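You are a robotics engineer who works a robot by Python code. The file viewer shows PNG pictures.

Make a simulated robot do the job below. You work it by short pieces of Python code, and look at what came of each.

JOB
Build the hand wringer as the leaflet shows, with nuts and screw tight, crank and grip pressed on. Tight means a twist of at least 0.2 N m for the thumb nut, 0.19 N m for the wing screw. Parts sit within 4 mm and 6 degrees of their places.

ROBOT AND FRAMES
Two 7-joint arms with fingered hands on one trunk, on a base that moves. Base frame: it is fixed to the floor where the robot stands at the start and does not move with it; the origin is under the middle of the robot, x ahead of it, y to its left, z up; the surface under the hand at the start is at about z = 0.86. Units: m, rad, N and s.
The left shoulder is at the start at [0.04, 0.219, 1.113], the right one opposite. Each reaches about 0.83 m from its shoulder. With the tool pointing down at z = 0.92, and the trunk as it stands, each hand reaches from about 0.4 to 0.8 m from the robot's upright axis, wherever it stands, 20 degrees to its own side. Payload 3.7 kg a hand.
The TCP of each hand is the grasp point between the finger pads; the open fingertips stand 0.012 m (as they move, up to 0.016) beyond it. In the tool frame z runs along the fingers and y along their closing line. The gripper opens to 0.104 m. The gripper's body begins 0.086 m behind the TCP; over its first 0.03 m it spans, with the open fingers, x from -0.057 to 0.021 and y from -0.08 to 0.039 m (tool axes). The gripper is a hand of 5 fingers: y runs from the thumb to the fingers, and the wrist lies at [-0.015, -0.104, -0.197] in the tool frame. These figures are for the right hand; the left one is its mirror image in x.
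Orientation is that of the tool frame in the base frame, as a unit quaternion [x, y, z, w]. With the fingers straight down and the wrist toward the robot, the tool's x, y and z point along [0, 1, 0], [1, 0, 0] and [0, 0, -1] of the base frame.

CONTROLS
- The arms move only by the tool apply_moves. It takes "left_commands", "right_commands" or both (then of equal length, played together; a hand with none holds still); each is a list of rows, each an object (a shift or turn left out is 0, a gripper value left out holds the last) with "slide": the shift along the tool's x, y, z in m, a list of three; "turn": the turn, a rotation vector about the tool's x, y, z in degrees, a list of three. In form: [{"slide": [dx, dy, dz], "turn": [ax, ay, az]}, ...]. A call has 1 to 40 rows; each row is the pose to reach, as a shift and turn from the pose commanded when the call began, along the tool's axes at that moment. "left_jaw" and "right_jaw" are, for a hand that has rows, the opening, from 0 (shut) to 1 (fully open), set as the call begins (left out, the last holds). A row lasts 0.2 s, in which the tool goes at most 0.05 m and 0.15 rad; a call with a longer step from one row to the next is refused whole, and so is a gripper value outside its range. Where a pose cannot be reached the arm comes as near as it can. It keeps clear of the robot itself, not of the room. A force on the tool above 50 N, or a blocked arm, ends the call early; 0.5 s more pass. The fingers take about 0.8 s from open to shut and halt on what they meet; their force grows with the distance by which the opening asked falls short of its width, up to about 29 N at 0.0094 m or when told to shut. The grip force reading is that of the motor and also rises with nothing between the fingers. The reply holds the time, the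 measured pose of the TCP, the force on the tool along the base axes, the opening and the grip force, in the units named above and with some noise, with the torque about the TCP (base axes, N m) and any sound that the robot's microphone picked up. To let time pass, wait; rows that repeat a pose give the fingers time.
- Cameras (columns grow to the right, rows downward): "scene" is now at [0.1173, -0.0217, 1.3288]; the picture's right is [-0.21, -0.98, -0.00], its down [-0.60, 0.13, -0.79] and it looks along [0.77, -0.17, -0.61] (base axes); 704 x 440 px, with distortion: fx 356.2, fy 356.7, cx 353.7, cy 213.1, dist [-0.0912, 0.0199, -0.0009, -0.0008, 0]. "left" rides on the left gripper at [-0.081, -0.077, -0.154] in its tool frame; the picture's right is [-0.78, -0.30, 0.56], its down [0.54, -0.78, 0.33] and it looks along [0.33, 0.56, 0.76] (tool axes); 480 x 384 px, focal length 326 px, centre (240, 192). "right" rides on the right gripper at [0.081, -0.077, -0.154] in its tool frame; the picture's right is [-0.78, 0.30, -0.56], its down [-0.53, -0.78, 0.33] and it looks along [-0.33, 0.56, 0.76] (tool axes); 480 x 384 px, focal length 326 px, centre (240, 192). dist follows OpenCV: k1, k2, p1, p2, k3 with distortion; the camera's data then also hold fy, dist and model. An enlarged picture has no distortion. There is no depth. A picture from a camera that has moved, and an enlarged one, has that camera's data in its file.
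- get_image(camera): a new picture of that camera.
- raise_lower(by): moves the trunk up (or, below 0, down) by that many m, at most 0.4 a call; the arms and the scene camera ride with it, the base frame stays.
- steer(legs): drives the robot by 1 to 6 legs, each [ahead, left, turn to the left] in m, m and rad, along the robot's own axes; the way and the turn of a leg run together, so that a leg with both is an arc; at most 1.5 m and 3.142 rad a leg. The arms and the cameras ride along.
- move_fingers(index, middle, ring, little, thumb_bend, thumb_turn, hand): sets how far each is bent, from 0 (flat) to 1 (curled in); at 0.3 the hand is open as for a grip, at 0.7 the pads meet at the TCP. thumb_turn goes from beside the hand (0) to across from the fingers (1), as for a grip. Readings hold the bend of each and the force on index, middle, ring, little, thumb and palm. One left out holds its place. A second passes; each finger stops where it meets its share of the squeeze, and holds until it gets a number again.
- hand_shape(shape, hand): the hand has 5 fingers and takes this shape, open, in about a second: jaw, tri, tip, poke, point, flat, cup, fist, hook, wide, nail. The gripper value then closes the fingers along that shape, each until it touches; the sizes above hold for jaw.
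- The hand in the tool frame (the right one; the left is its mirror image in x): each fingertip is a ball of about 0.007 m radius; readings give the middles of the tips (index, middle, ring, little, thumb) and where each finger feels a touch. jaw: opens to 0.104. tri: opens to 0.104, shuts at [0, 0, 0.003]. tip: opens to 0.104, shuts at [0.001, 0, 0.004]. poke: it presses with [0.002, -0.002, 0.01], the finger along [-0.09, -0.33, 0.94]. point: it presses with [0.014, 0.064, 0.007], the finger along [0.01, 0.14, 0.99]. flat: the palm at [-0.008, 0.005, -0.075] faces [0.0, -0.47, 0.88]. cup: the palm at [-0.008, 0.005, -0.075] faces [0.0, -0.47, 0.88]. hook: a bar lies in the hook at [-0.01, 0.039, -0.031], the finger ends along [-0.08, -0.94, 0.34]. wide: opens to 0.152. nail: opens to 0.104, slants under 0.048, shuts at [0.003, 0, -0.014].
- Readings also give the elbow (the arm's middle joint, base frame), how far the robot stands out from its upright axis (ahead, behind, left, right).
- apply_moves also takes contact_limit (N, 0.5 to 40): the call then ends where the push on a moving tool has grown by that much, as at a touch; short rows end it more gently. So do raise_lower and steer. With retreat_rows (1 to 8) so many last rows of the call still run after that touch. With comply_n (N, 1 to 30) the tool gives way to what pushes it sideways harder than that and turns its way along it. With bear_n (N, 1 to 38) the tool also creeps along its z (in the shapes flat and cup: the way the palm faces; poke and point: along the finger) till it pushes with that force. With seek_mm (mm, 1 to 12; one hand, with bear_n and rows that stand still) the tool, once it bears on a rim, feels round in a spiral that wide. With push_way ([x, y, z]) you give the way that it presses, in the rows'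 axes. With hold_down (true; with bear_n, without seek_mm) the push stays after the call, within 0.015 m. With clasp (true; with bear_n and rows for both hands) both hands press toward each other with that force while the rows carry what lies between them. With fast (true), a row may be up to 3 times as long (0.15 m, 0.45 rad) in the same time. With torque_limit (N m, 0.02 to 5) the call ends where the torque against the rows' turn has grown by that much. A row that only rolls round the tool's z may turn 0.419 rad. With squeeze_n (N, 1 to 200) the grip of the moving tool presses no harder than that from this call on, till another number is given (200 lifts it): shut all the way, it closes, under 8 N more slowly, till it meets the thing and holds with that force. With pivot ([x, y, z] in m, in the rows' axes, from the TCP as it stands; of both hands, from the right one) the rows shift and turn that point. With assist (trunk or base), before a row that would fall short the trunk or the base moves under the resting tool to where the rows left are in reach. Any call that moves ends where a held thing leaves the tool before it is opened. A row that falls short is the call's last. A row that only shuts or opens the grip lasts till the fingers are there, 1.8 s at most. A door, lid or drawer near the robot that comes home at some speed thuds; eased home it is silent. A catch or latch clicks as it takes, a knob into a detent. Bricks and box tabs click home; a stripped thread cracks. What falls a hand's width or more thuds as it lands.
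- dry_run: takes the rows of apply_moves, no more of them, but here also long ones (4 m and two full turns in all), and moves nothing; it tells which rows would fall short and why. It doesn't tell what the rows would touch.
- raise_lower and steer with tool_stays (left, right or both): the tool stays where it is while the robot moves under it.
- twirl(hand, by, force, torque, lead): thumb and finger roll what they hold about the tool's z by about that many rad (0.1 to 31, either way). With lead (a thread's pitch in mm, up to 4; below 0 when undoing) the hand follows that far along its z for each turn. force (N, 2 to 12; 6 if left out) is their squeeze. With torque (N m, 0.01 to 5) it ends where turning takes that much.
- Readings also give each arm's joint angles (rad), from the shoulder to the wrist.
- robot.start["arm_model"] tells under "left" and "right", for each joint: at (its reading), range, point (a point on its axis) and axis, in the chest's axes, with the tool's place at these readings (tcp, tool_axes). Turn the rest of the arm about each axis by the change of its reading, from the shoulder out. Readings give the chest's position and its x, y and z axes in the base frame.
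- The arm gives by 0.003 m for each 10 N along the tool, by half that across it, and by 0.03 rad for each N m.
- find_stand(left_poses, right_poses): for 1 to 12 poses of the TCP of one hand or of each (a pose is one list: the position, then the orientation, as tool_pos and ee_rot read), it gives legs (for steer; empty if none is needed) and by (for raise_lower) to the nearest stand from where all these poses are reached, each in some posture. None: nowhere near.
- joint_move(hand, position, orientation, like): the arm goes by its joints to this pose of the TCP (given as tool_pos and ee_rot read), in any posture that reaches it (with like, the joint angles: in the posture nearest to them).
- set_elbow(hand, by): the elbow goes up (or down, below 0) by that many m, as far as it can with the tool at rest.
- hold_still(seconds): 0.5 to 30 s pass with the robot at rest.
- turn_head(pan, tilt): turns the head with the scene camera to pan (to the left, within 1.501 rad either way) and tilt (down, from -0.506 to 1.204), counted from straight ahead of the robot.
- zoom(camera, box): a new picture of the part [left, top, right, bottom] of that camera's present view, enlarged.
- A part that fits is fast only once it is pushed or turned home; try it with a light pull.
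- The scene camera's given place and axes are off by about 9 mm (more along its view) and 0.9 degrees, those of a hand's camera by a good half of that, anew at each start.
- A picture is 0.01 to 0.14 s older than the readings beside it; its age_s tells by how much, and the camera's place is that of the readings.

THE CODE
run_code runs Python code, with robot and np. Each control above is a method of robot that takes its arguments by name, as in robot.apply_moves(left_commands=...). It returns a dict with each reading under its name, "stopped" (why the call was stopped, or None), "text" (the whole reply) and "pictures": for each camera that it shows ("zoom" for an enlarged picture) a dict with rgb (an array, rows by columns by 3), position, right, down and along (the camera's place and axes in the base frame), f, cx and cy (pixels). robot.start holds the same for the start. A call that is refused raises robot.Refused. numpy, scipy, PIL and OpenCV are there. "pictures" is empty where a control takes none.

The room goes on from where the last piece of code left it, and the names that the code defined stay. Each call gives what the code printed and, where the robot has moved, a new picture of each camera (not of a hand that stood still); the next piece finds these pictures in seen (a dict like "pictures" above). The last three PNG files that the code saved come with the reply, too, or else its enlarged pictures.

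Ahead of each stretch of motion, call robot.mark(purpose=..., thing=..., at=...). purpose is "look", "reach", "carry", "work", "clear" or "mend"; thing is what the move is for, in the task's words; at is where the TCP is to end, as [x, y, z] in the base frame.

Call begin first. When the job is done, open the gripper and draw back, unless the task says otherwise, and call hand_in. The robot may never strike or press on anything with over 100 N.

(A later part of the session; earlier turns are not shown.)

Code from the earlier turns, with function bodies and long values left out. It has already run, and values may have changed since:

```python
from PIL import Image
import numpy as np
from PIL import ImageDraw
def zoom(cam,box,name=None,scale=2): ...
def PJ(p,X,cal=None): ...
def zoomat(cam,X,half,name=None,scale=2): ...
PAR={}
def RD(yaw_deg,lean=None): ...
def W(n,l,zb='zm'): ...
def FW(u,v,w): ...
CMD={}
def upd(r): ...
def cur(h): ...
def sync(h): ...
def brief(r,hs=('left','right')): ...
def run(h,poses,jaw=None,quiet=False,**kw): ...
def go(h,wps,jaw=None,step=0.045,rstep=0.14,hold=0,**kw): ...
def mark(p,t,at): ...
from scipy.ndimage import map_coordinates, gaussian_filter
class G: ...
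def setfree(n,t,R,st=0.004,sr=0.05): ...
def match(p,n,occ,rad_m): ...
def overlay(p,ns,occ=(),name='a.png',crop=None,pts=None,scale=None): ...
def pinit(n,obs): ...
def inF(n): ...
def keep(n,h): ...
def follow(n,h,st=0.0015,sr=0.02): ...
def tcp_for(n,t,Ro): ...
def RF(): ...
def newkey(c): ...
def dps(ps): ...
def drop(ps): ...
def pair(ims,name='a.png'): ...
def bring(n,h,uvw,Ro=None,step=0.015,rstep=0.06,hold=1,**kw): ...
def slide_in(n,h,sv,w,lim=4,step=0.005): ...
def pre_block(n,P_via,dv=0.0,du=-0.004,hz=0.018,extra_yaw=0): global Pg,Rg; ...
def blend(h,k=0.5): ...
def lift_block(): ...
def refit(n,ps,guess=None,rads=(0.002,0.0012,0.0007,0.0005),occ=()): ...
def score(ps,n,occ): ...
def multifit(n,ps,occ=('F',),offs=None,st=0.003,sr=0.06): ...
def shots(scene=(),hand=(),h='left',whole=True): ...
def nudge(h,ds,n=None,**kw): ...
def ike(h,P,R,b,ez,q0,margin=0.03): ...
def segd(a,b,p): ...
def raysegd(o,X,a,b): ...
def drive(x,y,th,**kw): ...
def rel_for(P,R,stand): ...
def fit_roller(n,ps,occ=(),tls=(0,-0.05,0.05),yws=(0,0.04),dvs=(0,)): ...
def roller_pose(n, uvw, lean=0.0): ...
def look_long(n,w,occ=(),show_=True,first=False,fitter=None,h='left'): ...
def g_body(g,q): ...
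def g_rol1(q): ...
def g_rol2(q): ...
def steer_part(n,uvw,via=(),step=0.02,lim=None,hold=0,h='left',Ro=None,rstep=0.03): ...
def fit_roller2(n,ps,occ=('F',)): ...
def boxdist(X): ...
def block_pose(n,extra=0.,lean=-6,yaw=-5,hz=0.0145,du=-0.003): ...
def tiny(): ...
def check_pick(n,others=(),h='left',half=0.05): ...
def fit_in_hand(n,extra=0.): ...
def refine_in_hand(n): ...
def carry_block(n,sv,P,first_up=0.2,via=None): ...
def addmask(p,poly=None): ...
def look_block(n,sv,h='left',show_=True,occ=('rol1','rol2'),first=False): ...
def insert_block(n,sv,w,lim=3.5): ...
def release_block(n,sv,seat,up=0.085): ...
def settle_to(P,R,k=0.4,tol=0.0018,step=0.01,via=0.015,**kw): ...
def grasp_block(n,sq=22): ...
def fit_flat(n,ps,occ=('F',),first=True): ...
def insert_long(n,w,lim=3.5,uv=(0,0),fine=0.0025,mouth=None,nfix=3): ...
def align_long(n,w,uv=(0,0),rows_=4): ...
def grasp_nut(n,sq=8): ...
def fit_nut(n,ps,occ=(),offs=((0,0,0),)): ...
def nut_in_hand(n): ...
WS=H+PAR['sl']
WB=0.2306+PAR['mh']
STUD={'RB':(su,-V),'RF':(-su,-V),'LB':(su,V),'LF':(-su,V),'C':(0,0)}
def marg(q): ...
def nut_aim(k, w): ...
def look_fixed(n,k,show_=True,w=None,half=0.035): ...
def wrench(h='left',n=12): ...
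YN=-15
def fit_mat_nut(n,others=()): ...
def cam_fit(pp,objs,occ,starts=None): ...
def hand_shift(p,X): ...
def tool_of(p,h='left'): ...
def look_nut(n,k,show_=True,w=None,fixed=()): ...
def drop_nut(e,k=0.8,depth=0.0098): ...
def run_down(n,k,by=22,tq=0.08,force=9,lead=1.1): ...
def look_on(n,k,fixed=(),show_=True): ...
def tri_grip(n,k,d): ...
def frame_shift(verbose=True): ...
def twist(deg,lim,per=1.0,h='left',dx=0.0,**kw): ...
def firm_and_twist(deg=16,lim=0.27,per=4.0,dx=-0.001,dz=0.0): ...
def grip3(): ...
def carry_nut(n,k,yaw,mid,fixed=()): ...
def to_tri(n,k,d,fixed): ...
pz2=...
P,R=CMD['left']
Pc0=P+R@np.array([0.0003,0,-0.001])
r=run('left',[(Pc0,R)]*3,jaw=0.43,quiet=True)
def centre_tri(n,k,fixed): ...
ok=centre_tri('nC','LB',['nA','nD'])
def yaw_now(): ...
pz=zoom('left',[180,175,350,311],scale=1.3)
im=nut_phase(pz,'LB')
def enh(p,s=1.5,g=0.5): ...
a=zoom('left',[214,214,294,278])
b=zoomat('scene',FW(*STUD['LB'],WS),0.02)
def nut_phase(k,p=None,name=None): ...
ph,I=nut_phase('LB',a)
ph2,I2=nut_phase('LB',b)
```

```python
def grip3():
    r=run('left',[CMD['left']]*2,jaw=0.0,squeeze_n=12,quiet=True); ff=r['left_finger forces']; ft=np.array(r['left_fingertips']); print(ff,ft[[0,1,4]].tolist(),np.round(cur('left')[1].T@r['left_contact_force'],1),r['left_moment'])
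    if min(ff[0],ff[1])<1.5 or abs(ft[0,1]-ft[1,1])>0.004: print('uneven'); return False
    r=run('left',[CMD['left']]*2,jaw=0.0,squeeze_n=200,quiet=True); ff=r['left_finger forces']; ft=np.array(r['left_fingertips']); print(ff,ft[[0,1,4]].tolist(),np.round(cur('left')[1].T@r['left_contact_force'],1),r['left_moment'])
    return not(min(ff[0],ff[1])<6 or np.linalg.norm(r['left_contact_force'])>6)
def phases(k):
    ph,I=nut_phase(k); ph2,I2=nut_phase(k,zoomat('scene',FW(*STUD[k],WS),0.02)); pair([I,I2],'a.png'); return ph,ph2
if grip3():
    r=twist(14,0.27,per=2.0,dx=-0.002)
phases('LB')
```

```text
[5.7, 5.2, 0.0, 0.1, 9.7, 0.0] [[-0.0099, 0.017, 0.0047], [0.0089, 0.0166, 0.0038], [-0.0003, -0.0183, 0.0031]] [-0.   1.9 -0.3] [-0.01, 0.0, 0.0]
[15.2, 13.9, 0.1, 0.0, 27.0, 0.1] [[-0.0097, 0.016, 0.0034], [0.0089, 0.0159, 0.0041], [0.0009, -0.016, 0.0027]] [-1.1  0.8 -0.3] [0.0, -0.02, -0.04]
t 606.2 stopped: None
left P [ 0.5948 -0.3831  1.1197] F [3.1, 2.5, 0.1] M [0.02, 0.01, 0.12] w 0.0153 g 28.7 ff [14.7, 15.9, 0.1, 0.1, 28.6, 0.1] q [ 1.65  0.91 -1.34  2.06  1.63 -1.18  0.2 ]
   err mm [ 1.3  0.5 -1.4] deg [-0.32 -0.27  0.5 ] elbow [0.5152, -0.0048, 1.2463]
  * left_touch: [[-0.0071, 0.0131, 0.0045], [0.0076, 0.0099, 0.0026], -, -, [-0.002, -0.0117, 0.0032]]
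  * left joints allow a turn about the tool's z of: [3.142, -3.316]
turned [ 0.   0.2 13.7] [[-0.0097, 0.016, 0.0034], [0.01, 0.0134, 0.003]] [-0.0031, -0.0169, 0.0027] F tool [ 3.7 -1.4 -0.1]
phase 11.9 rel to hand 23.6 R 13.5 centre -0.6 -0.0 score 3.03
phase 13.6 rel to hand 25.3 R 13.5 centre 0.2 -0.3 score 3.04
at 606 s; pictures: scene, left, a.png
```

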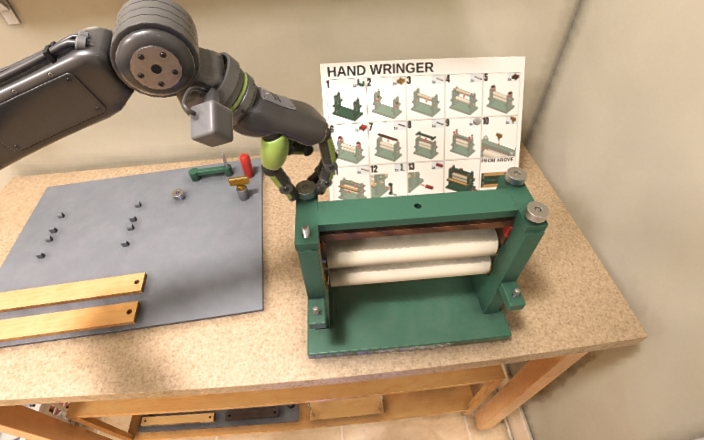

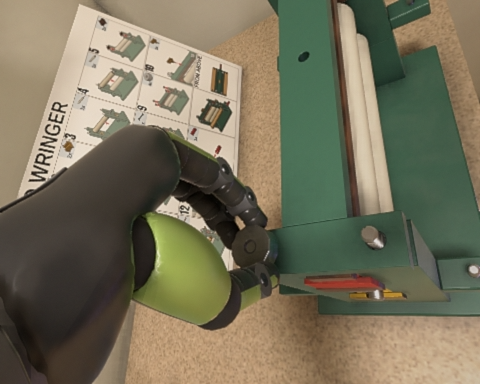

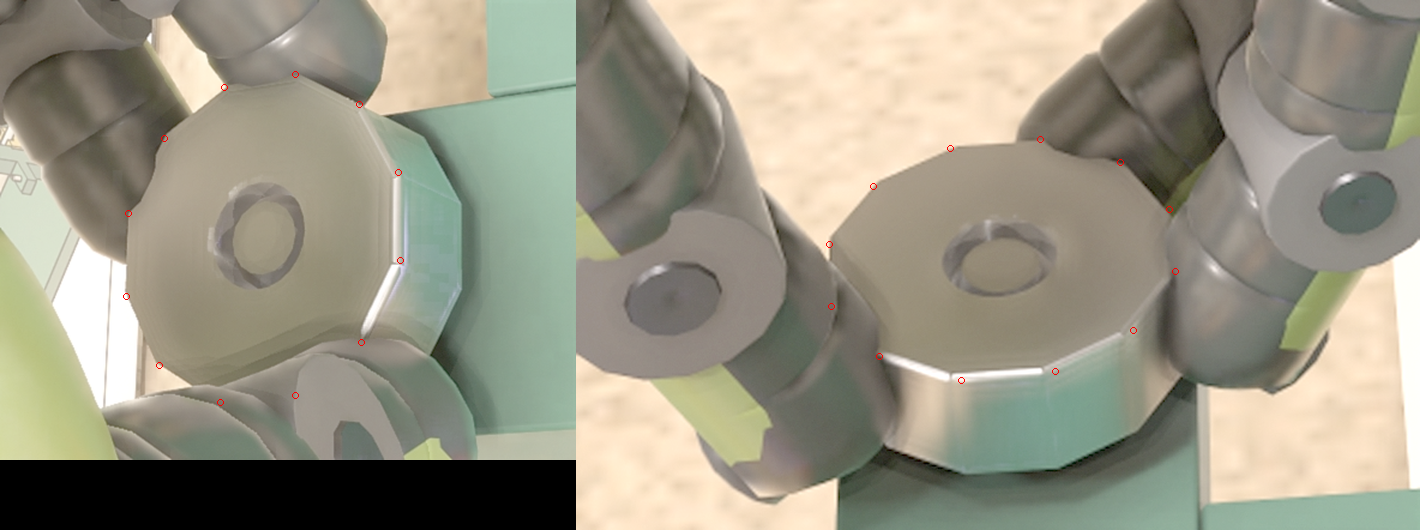

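```python
r=twist(5,0.2,per=1.25,dx=-0.0025)
r=upd(robot.hold_still(seconds=0.5)); print(r['left_moment'],r['left_mean force'],r['left_finger forces'],np.array(r['left_fingertips'])[[0,1,4]].tolist())
phases('LB')
```

```text
t 607.2 stopped: None
left P [ 0.5944 -0.3833  1.1199] F [5.2, 2.8, -1.0] M [-0.04, -0.05, 0.21] w 0.0148 g 28.7 ff [14.3, 18.0, 0.0, 0.0, 28.6, 0.1] q [ 1.63  0.9  -1.32  2.04  1.69 -1.18  0.08]
   err mm [ 3.2  1.  -1.2] deg [-0.45 -0.28  0.75] elbow [0.5202, -0.005, 1.2444]
  * left_touch: [[-0.0063, 0.0133, 0.0038], [0.007, 0.0094, 0.0036], -, -, [-0.0025, -0.0116, 0.0025]]
  * left joints allow a turn about the tool's z of: [2.967, -3.316]
turned [-0.1 -0.   4.7] [[-0.0097, 0.016, 0.0034], [0.0103, 0.015, 0.0044]] [-0.0031, -0.0169, 0.0027] F tool [ 5.7 -1.5  1. ]
[-0.03, -0.03, 0.22] [5.34, 2.97, -0.05] [13.6, 19.2, 0.0, 0.0, 29.4, 0.0] [[-0.0097, 0.016, 0.0034], [0.0103, 0.015, 0.0044], [-0.0014, -0.0171, 0.0032]]
phase 6.8 rel to hand 23.4 R 13.5 centre -0.4 -0.0 score 3.06
phase 5.7 rel to hand 22.3 R 13.5 centre 0.1 -0.1 score 3.10
at 608 s; pictures: scene, left, a.png
```

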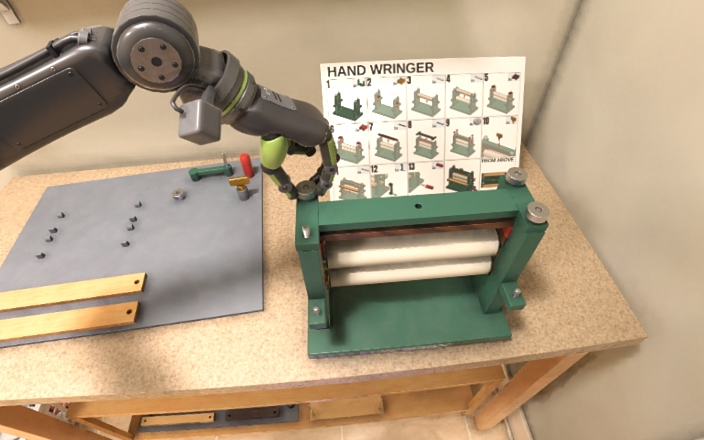

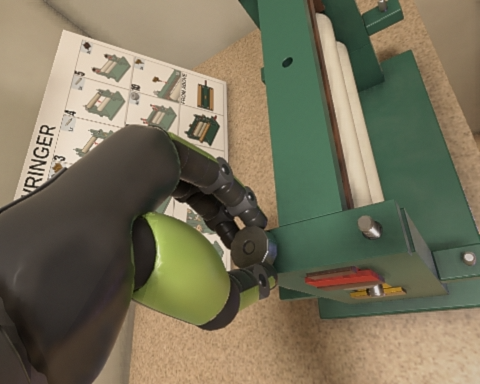

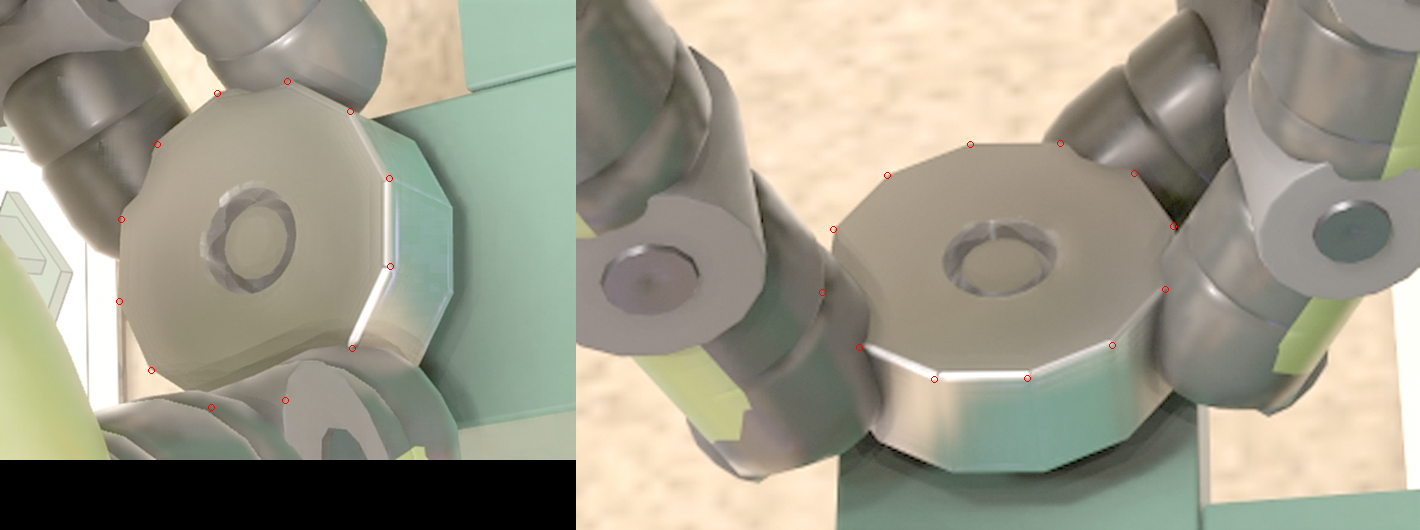

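```python
def more(k,deg,dx,lim=0.09):
    r=twist(deg,lim,per=1.25,dx=dx); m=r['left_moment'][2]
    r=upd(robot.hold_still(seconds=0.5)); print(r['left_moment'],r['left_mean force'],r['left_finger forces'],np.array(r['left_fingertips'])[[0,1,4]].tolist())
    phases(k); return (m+r['left_moment'][2])/2
print(more('LB',8,-0.0015))
```

```text
t 609.6 stopped: None
left P [ 0.5935 -0.3827  1.1209] F [5.2, 1.9, 0.6] M [-0.05, -0.04, 0.32] w 0.0147 g 28.7 ff [13.6, 22.0, 0.1, 0.0, 30.2, 0.0] q [ 1.61  0.89 -1.3   1.99  1.78 -1.2  -0.1 ]
   err mm [ 3.8  2.  -0.2] deg [-0.35 -0.39  0.82] elbow [0.5212, -0.0057, 1.2415]
  * left_touch: [[-0.0065, 0.0118, 0.0037], [0.0073, 0.0112, 0.0035], -, -, [0.0015, -0.0131, 0.0017]]
  * left joints allow a turn about the tool's z of: [2.793, -3.491]
turned [0.1 0.1 7.8] [[-0.0097, 0.016, 0.0034], [0.0117, 0.0147, 0.0042]] [-0.0001, -0.0167, 0.002] F tool [ 5.4 -1.4 -0.6]
[-0.04, -0.02, 0.36] [6.34, 0.81, -0.49] [13.7, 27.7, 0.1, 0.1, 30.9, 0.1] [[-0.0097, 0.016, 0.0034], [0.0081, 0.0154, 0.0044], [0.0004, -0.0176, 0.0026]]
phase 26.9 rel to hand 21.3 R 13.4 centre 0.8 1.0 score 3.12
phase 29.2 rel to hand 23.6 R 13.6 centre 0.0 -0.1 score 3.09
0.33999999999999997
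at 610 s; pictures: scene, left, a.png
```

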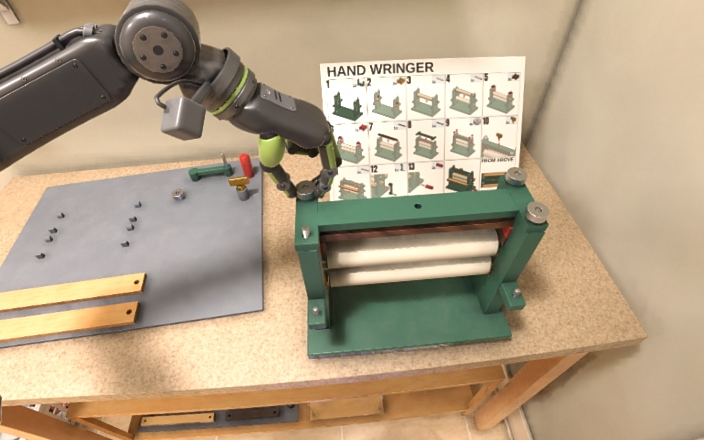

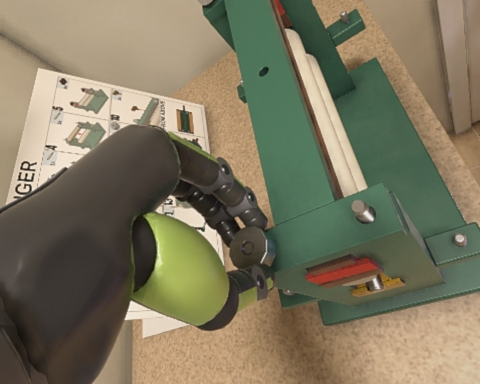

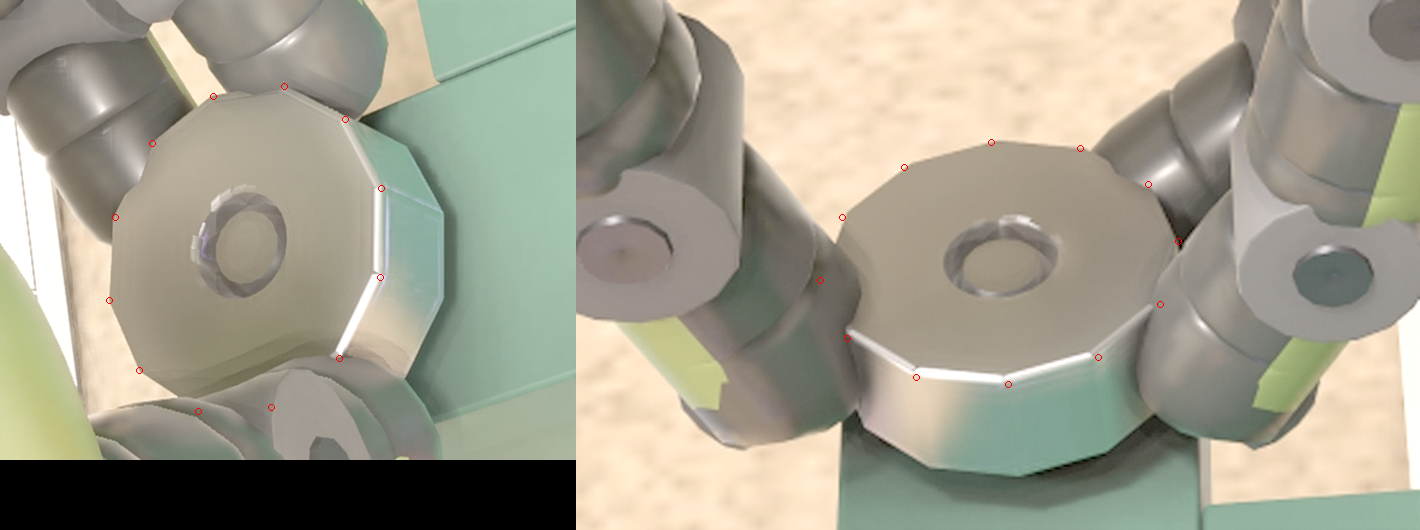

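```python
setfree('nC',FW(*STUD['LB'],WB),np.eye(3))
P0,R0_=cur('left'); P0=CMD['left'][0]
mark('clear','thumb nut',P0+[0.03,0.04,0.055])
r=run('left',[CMD['left']],jaw=0.43,quiet=True)
r=go('left',[(P0+[0,0,0.028],RD(-78)),(P0+[0.04,0.05,0.05],RD(-62))],step=0.025,quiet=True)
n='nB'; Pg=W(n,[0,0,0.0135]); Rg=RD(YN)
mark('reach','thumb nut',Pg)
r=upd(robot.hand_shape(shape='tip',hand='left'))
wp=[(np.array([0.78,-0.18,1.09]),RD(-28)),(Pg+[-0.008,0.0,0.10],Rg),(Pg+[0,0,0.04],Rg)]
r=go('left',wp,jaw=0.38,step=0.042,hold=1)
fit_mat_nut('nB')
```

```text
t 618.9 stopped: None
left P [ 0.8889 -0.0818  0.9222] F [1.4, -0.4, -0.1] M [0.0, 0.01, -0.02] w 0.0394 g 0.0 ff [0.0, 0.0, 0.0, 0.1, 0.1, 0.0] q [ 1.29  0.94 -1.43  0.93  1.51 -0.75 -0.03]
   err mm [ 0.5 -2.9  0.6] deg [-0.18 -0.14  0.14] elbow [0.5045, 0.0104, 1.1709]
  * left joints allow a turn about the tool's z of: [0.524, -1.571]
s211/nB 70:91% l212/nB 23:48% 
nB shift mm [-0.2  0. ]
at 619 s; pictures: scene, left, a.png
```

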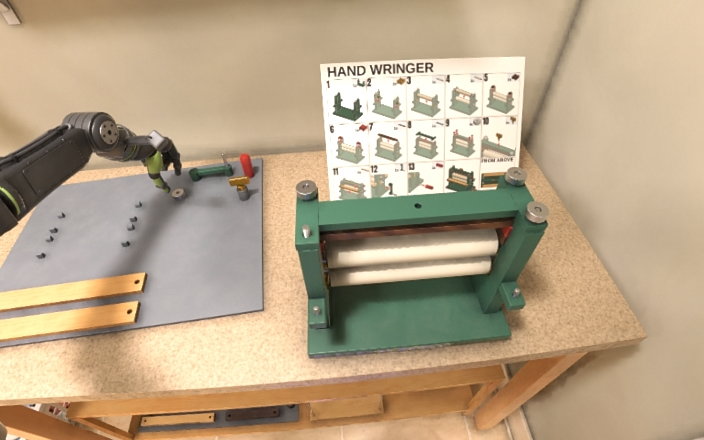

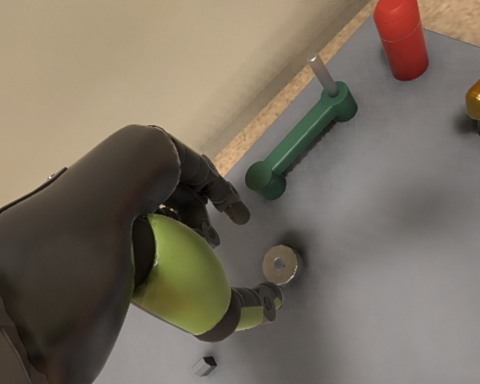

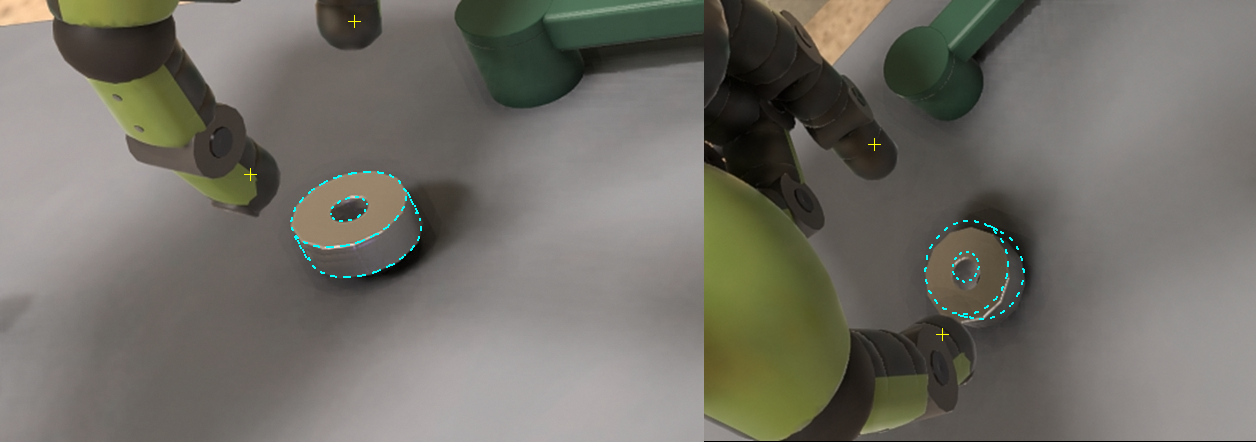

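```python
CRK=[zoomat('scene',[0.95,-0.17,0.89],0.065),zoom('left',[225,40,425,200]),zoom('left',[330,0,480,120])]
pair([overlay(CRK[0],[],name=None,scale=1.1),overlay(CRK[1],[],name=None,scale=1.26)],'b.png')
Pg=W(n,[0,0,0.0135]); grasp_nut(n,8); nut_in_hand(n)
```

```text
err [1.7 1.4 0.9] [0.1, 0.1, 0.1, 0.0, 0.1, 0.0] [-0.2, 0.1, 0.0]
t 622.8 stopped: None
left P [ 0.8884 -0.0775  0.8825] F [0.5, -0.1, -0.4] M [-0.02, -0.03, 0.0] w 0.0216 g 7.6 ff [6.3, 0.0, 0.0, 0.1, 6.3, 0.1] q [ 1.2   0.9  -1.4   0.85  1.54 -0.68 -0.1 ]
   err mm [0.3 1.4 0.9] deg [-0.11 -0.23  0.14] elbow [0.5089, -0.0007, 1.1517]
  * left_mean force: [-0.01, -0.03, 0.15]
  * left_touch: [[-0.0011, 0.0119, 0.0037], -, -, -, [-0.0021, -0.0144, 0.0029]]
  * right_mean force: [-0.2, -0.02, -0.08]
  * left joints allow a turn about the tool's z of: [0.349, -1.571]
[[-0.0006, 0.0165, 0.0045], [0.0083, -0.003, -0.059], [0.0245, -0.0069, -0.065], [0.036, -0.0059, -0.0698], [0.0004, -0.0189, 0.0036]]
[-0.0014  0.      0.0144]
None [6.9, 0.0, 0.0, 0.1, 6.9, 0.0] 0.022
score 0.41 in hand [-0.0009 -0.0015  0.0129] tilt [ 0.4 -0.5 -0. ]
at 624 s; pictures: scene, left, b.png, a.png
```

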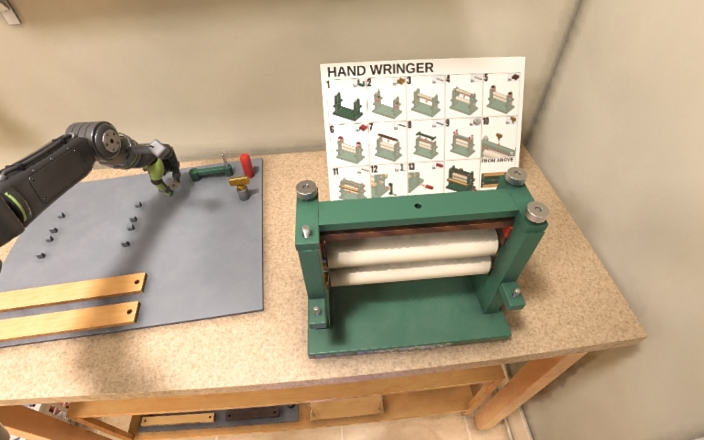

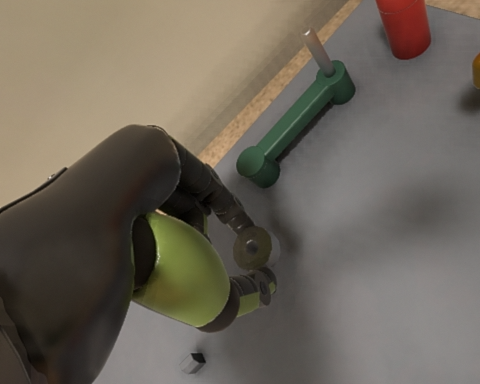

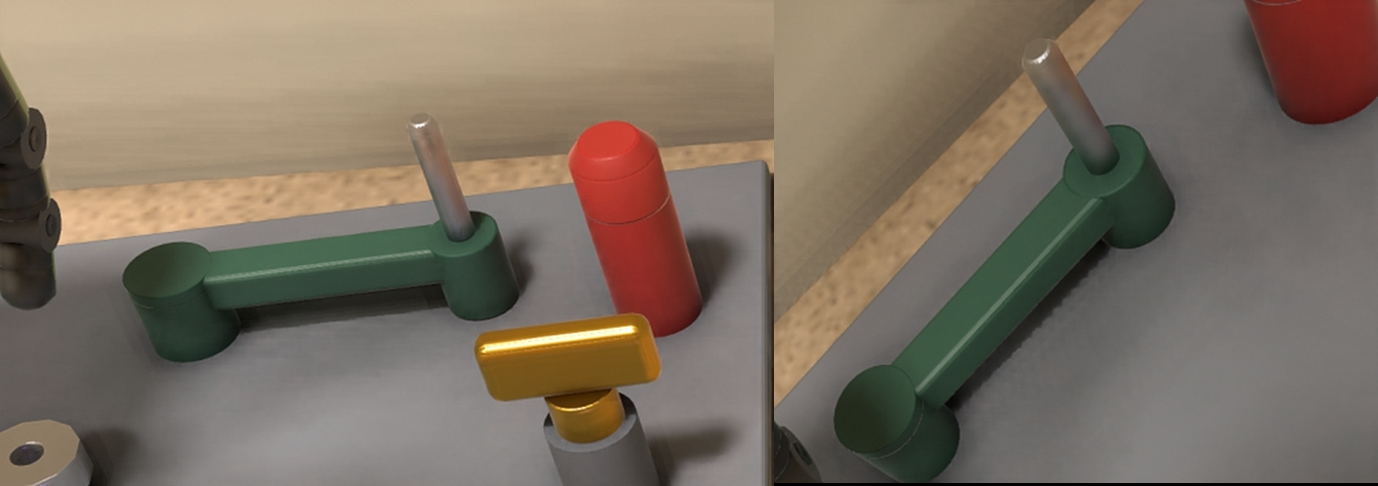

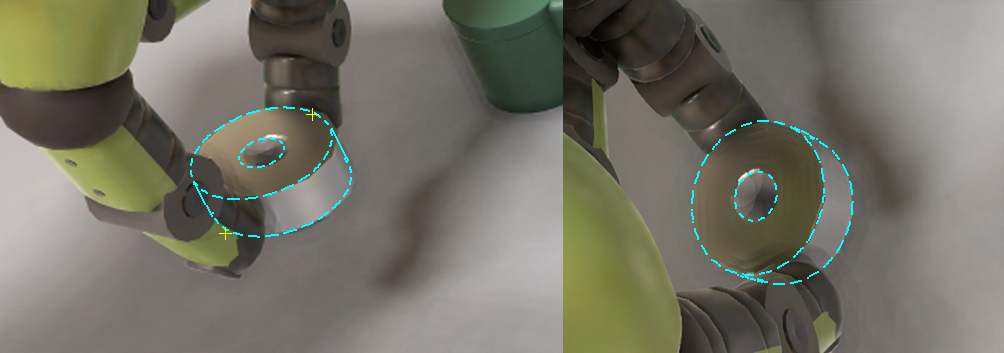

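```python
e=carry_nut('nB','LF',-55,[((0.72,-0.2,1.12),-32),((0.57,-0.335,1.175),-52)],['nA','nD','nC'])
```

```text
t 629.2 stopped: None
left P [ 0.5292 -0.3798  1.1412] F [0.6, 0.0, 0.2] M [0.01, -0.01, -0.01] w 0.0223 g 8.3 ff [6.5, 0.0, 0.1, 0.0, 6.4, 0.1] q [ 1.76  0.9  -1.3   2.34  1.51 -1.32  0.79]
   err mm [-0.2 -0.3  1.9] deg [-0.21  0.29  0.02] elbow [0.5148, -0.0016, 1.2676]
  * left_mean force: [-0.19, -0.04, -0.61]
  * left_touch: [[-0.001, 0.0127, 0.0036], -, -, -, [-0.0019, -0.013, 0.0027]]
  * right_mean force: [0.04, 0.19, -0.05]
  * left joints allow a turn about the tool's z of: [3.665, -2.967]
scores nut 0.60 hand 0.73 scene 0.73 in hand [-2.9 -0.9 12.9] fit-picture [ 0.  -0.7  0.1] picture-cmd [-0.5  1.9  1.7] scene shift [ 0.1  0.3 -0.4]
offset to stud top mm [-1.7 -0.5  7.8] tilt [-0.5 -0.2]
at 629 s; pictures: scene, left, a.png
```

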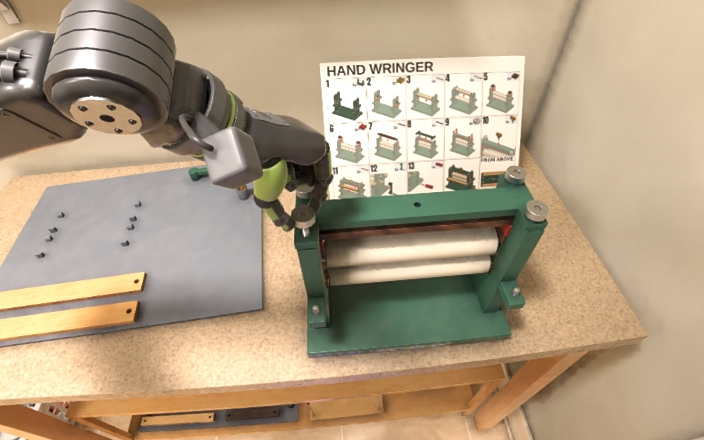

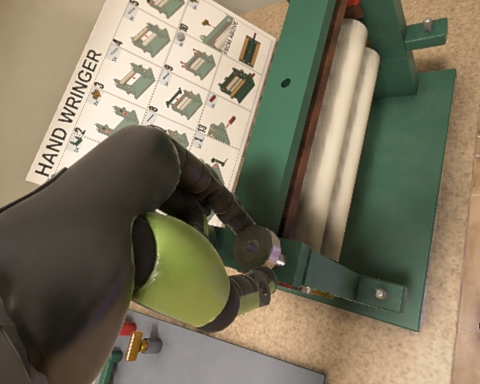

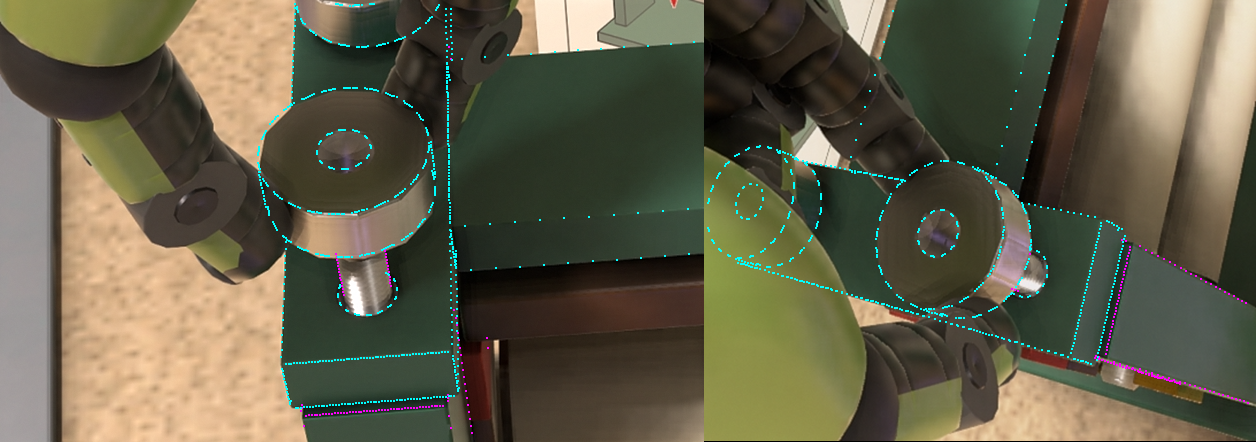

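```python
r=drop_nut(e,k=0.85,depth=0.009)
e=look_nut('nB','LF',fixed=['nA','nD','nC'])
```

```text
t 632.0 stopped: None
left P [ 0.5297 -0.378   1.1242] F [0.3, -1.0, 1.3] M [-0.02, 0.01, 0.01] w 0.0211 g 8.0 ff [6.8, 0.0, 0.0, 0.0, 6.5, 0.0] q [ 1.72  0.92 -1.32  2.36  1.45 -1.3   0.8 ]
   err mm [-1.2  1.2  1.7] deg [-0.29  0.15  0.02] elbow [0.5146, -0.0001, 1.2579]
  * left_touch: [[-0.002, 0.0126, 0.0036], -, -, -, [-0.0009, -0.0137, 0.0026]]
  * left joints allow a turn about the tool's z of: [3.665, -2.967]
moved [  0.4   1.8 -17. ]
scores nut 0.76 hand 0.75 scene 0.68 in hand [-2.9 -1.5 12.9] fit-picture [-0.1 -0.3  0.4] picture-cmd [-0.6  1.3  1.7] scene shift [-0.   0.2 -0.4]
offset to stud top mm [-0.8  0.1 -8.7] tilt [-0.6  0. ]
at 632 s; pictures: scene, left, a.png
```

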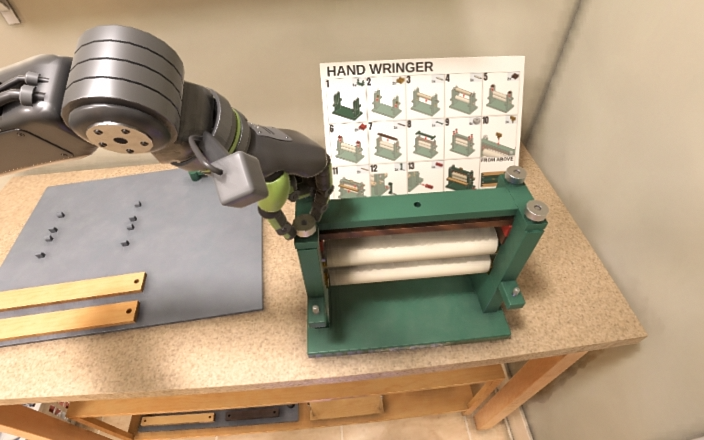

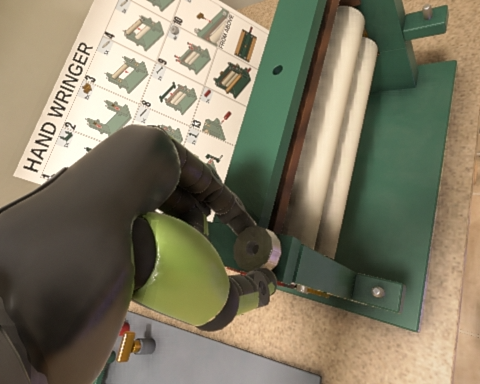

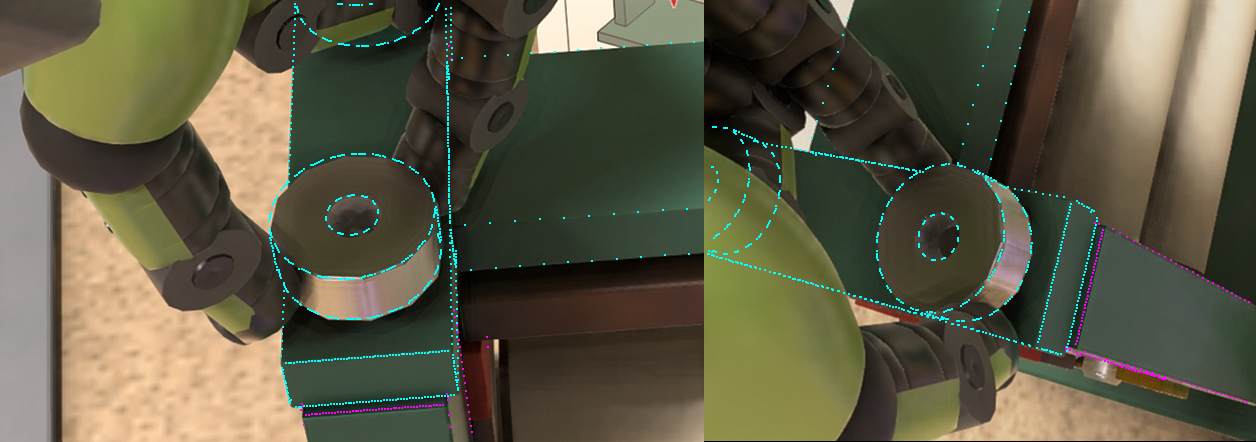

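```python
mark('work','thumb nut',FW(*STUD['LF'],WB+0.0137))
r=run('left',[CMD['left']]*3,bear_n=2.5,quiet=True); print(r['left_contact_force'],cur('left')[0][2]-FW(0,0,WB)[2])
P,R=CMD['left']; Pn=P+R@np.array([-0.0021,-0.0003,0])
r=run('left',[(P,R),(Pn,R),(Pn,R)],jaw=0.31,quiet=True); print(r['left_finger forces'],r['left_width'])
P0,_=cur('left')
r=upd(robot.twirl(hand='left',by=20,force=10,torque=0.085,lead=1.0)); brief(r,('left',)); sync('left')
print('moved',np.round(RF().T@(cur('left')[0]-P0)*1000,1))
FX=['nA','nD','nC']
d=look_on('nB','LF',FX); ph,_=nut_phase('LF')
```

```text
[-0.7, 0.4, 1.5] 0.01723056351982155
[0.0, 0.0, 0.0, 0.1, 0.0, 0.0] 0.0331
t 696.1 stopped: None
left P [ 0.5303 -0.3801  1.1195] F [0.3, 0.0, -0.1] M [-0.03, -0.04, -0.01] w 0.0365 g 0.1 ff [0.0, 0.0, 0.0, 0.0, 0.0, 0.0] q [ 1.71  0.91 -1.32  2.37  1.44 -1.29  0.81]
   err mm [ 2.6 -1.4 -4.4] deg [ 0.14 -0.07 -0.11] elbow [0.5155, -0.0016, 1.2571]
  * left_mean force: [0.35, 1.0, 0.16]
  * right_mean force: [0.02, 0.01, 0.04]
  * fingers rolled: 19.879
  * strokes: 30
moved [ 1.3  0.6 -3.6]
scores 0.69 0.77 0.72 gap under nut mm 0.1 TCP-stud [ 0.3 -0.5 14.1] readings [ 2.5 -1.1 12.8]
phase 4.3 rel to hand 29.4 R 13.6 centre 0.6 0.2 score 3.44
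at 696 s; pictures: scene, left, a.png
```

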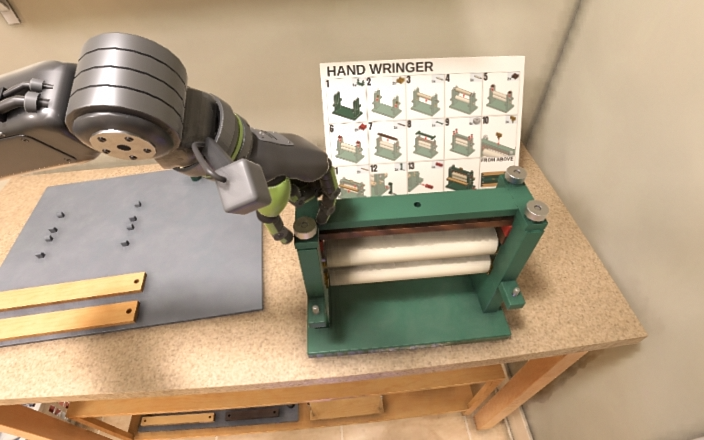

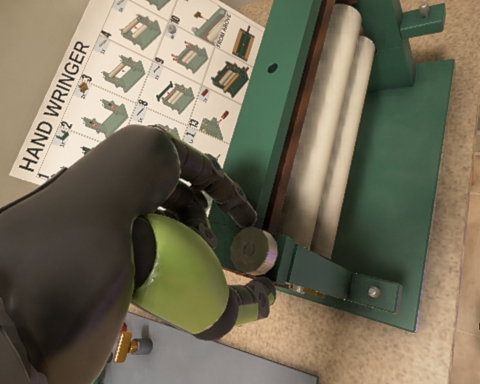

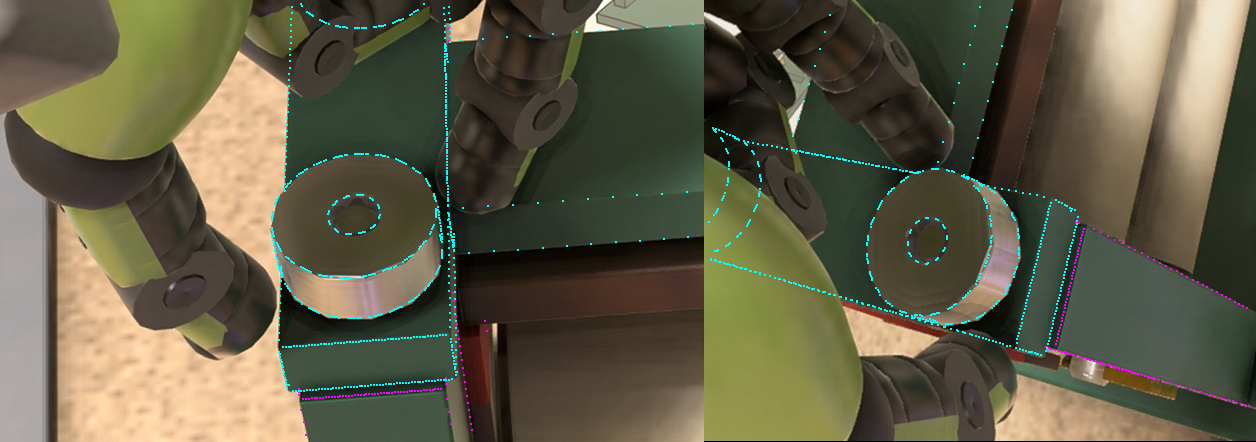

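```python
r=upd(robot.twirl(hand='left',by=3.0,force=11,torque=0.07,lead=0.2)); brief(r,('left',)); sync('left')
d=look_on('nB','LF',FX); ph,_=nut_phase('LF')
```

```text
t 702.0 stopped: the twist at the wrist rose to the torque asked for
left P [ 0.5275 -0.3798  1.1196] F [-0.2, 1.2, 1.4] M [-0.01, 0.0, 0.04] w 0.0251 g 0.1 ff [0.0, 0.1, 0.1, 0.1, 0.0, 0.1] q [ 1.71  0.91 -1.32  2.37  1.44 -1.3   0.82]
   err mm [-2.8  0.3  0.1] deg [0. 0. 0.] elbow [0.5145, -0.0006, 1.2593]
  * left_mean force: [0.55, 0.47, -0.06]
  * right_mean force: [0.07, 0.03, -0.11]
  * fingers rolled: 0.541
  * strokes: 1
scores 0.71 0.80 0.70 gap under nut mm 0.1 TCP-stud [-0.6 -1.2 14. ] readings [-0.3 -1.  12.9]
phase 3.0 rel to hand 28.1 R 13.8 centre 1.6 0.4 score 3.41
at 702 s; pictures: scene, left, a.png
```

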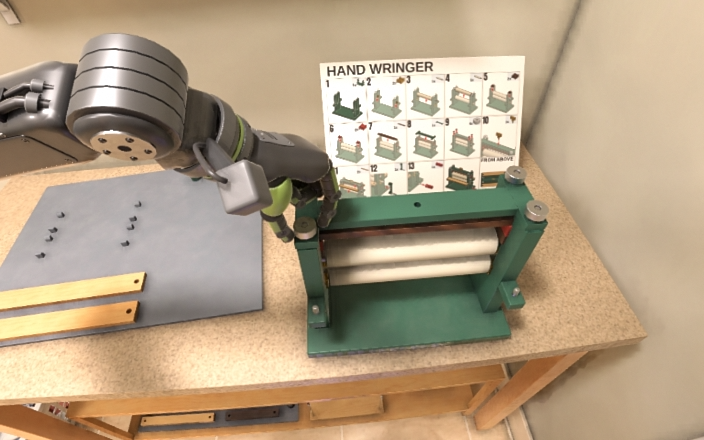

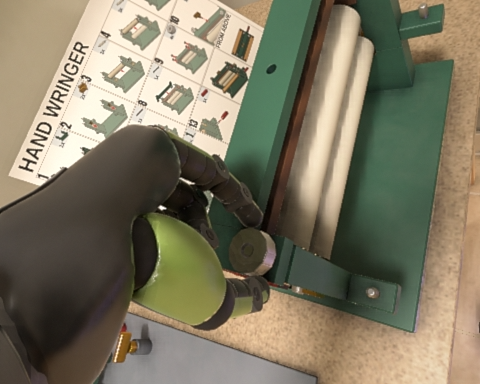

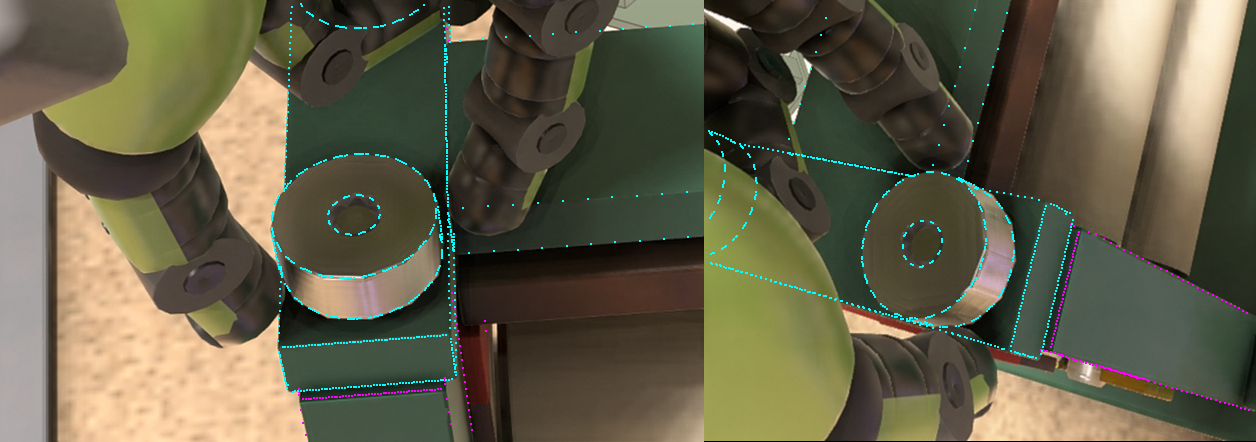

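```python
r=upd(robot.hand_shape(shape='tri',hand='left'))
Rn=RD(-41); P,R=CMD['left']
tgt=-RF().T@Rn@np.array([-0.0002,0.0004,0])+[0,0,0.0140]
r=go('left',[(P+RF()@(0.8*(tgt-d)),Rn)],rstep=0.07,hold=2,jaw=0.42,quiet=True); print(r['left_finger forces'])
ok=centre_tri('nB','LF',FX)
ph,_=nut_phase('LF')
if ok and grip3():
    print(more('LF',14,-0.003,lim=0.28))
```

```text
[0.0, 0.0, 0.0, 0.0, 0.0, 0.0]
scores 0.74 0.80 0.75 gap under nut mm 0.1 TCP-stud [ 0.2 -0.1 14.8] readings [ 0.2  0.2 13.8]
nut in tool [-0.1 -0.2 14.8]
phase 2.8 rel to hand 13.7 R 13.5 centre -1.1 0.4 score 3.43
[6.2, 3.7, 0.0, 0.1, 8.8, 0.0] [[-0.0083, 0.0146, 0.0046], [0.0079, 0.016, 0.0038], [-0.0001, -0.0191, 0.0033]] [-0.4 -0.  -0.8] [-0.02, -0.01, 0.04]
[11.1, 8.6, 0.1, 0.0, 18.8, 0.0] [[-0.0096, 0.0157, 0.0031], [0.009, 0.0147, 0.0029], [0.0001, -0.0184, 0.0032]] [-0.5  0.5 -0.2] [-0.03, 0.01, 0.03]
t 709.7 stopped: None
left P [ 0.5257 -0.3796  1.1203] F [-1.0, 0.1, 0.5] M [-0.04, 0.01, 0.09] w 0.0129 g 29.3 ff [20.6, 22.5, 0.0, 0.1, 26.9, 0.0] q [ 1.71  0.9  -1.31  2.38  1.43 -1.31  0.83]
   err mm [-0.2  1.2  0.7] deg [0.   0.   0.28] elbow [0.5174, -0.0031, 1.2559]
  * left_touch: [[-0.0074, 0.0109, 0.0043], [0.0079, 0.012, 0.0031], -, -, [-0.0011, -0.012, 0.0024]]
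  * left joints allow a turn about the tool's z of: [3.665, -2.967]
turned [ 0.  -0.1 13.8] [[-0.0103, 0.0129, 0.0038], [0.01, 0.0153, 0.0031]] [-0.0023, -0.0165, 0.0034] F tool [-0.8 -0.7 -0.5]
[-0.04, 0.02, 0.13] [-0.48, -0.45, -0.17] [21.1, 22.6, 0.0, 0.0, 26.6, 0.1] [[-0.0103, 0.0129, 0.0038], [0.01, 0.0153, 0.0031], [-0.0023, -0.0165, 0.0034]]
phase 2.9 rel to hand 27.7 R 13.5 centre -0.6 1.5 score 3.01
phase 1.6 rel to hand 26.4 R 13.5 centre 0.3 -0.3 score 2.93
0.11
at 710 s; pictures: scene, left, a.png
```

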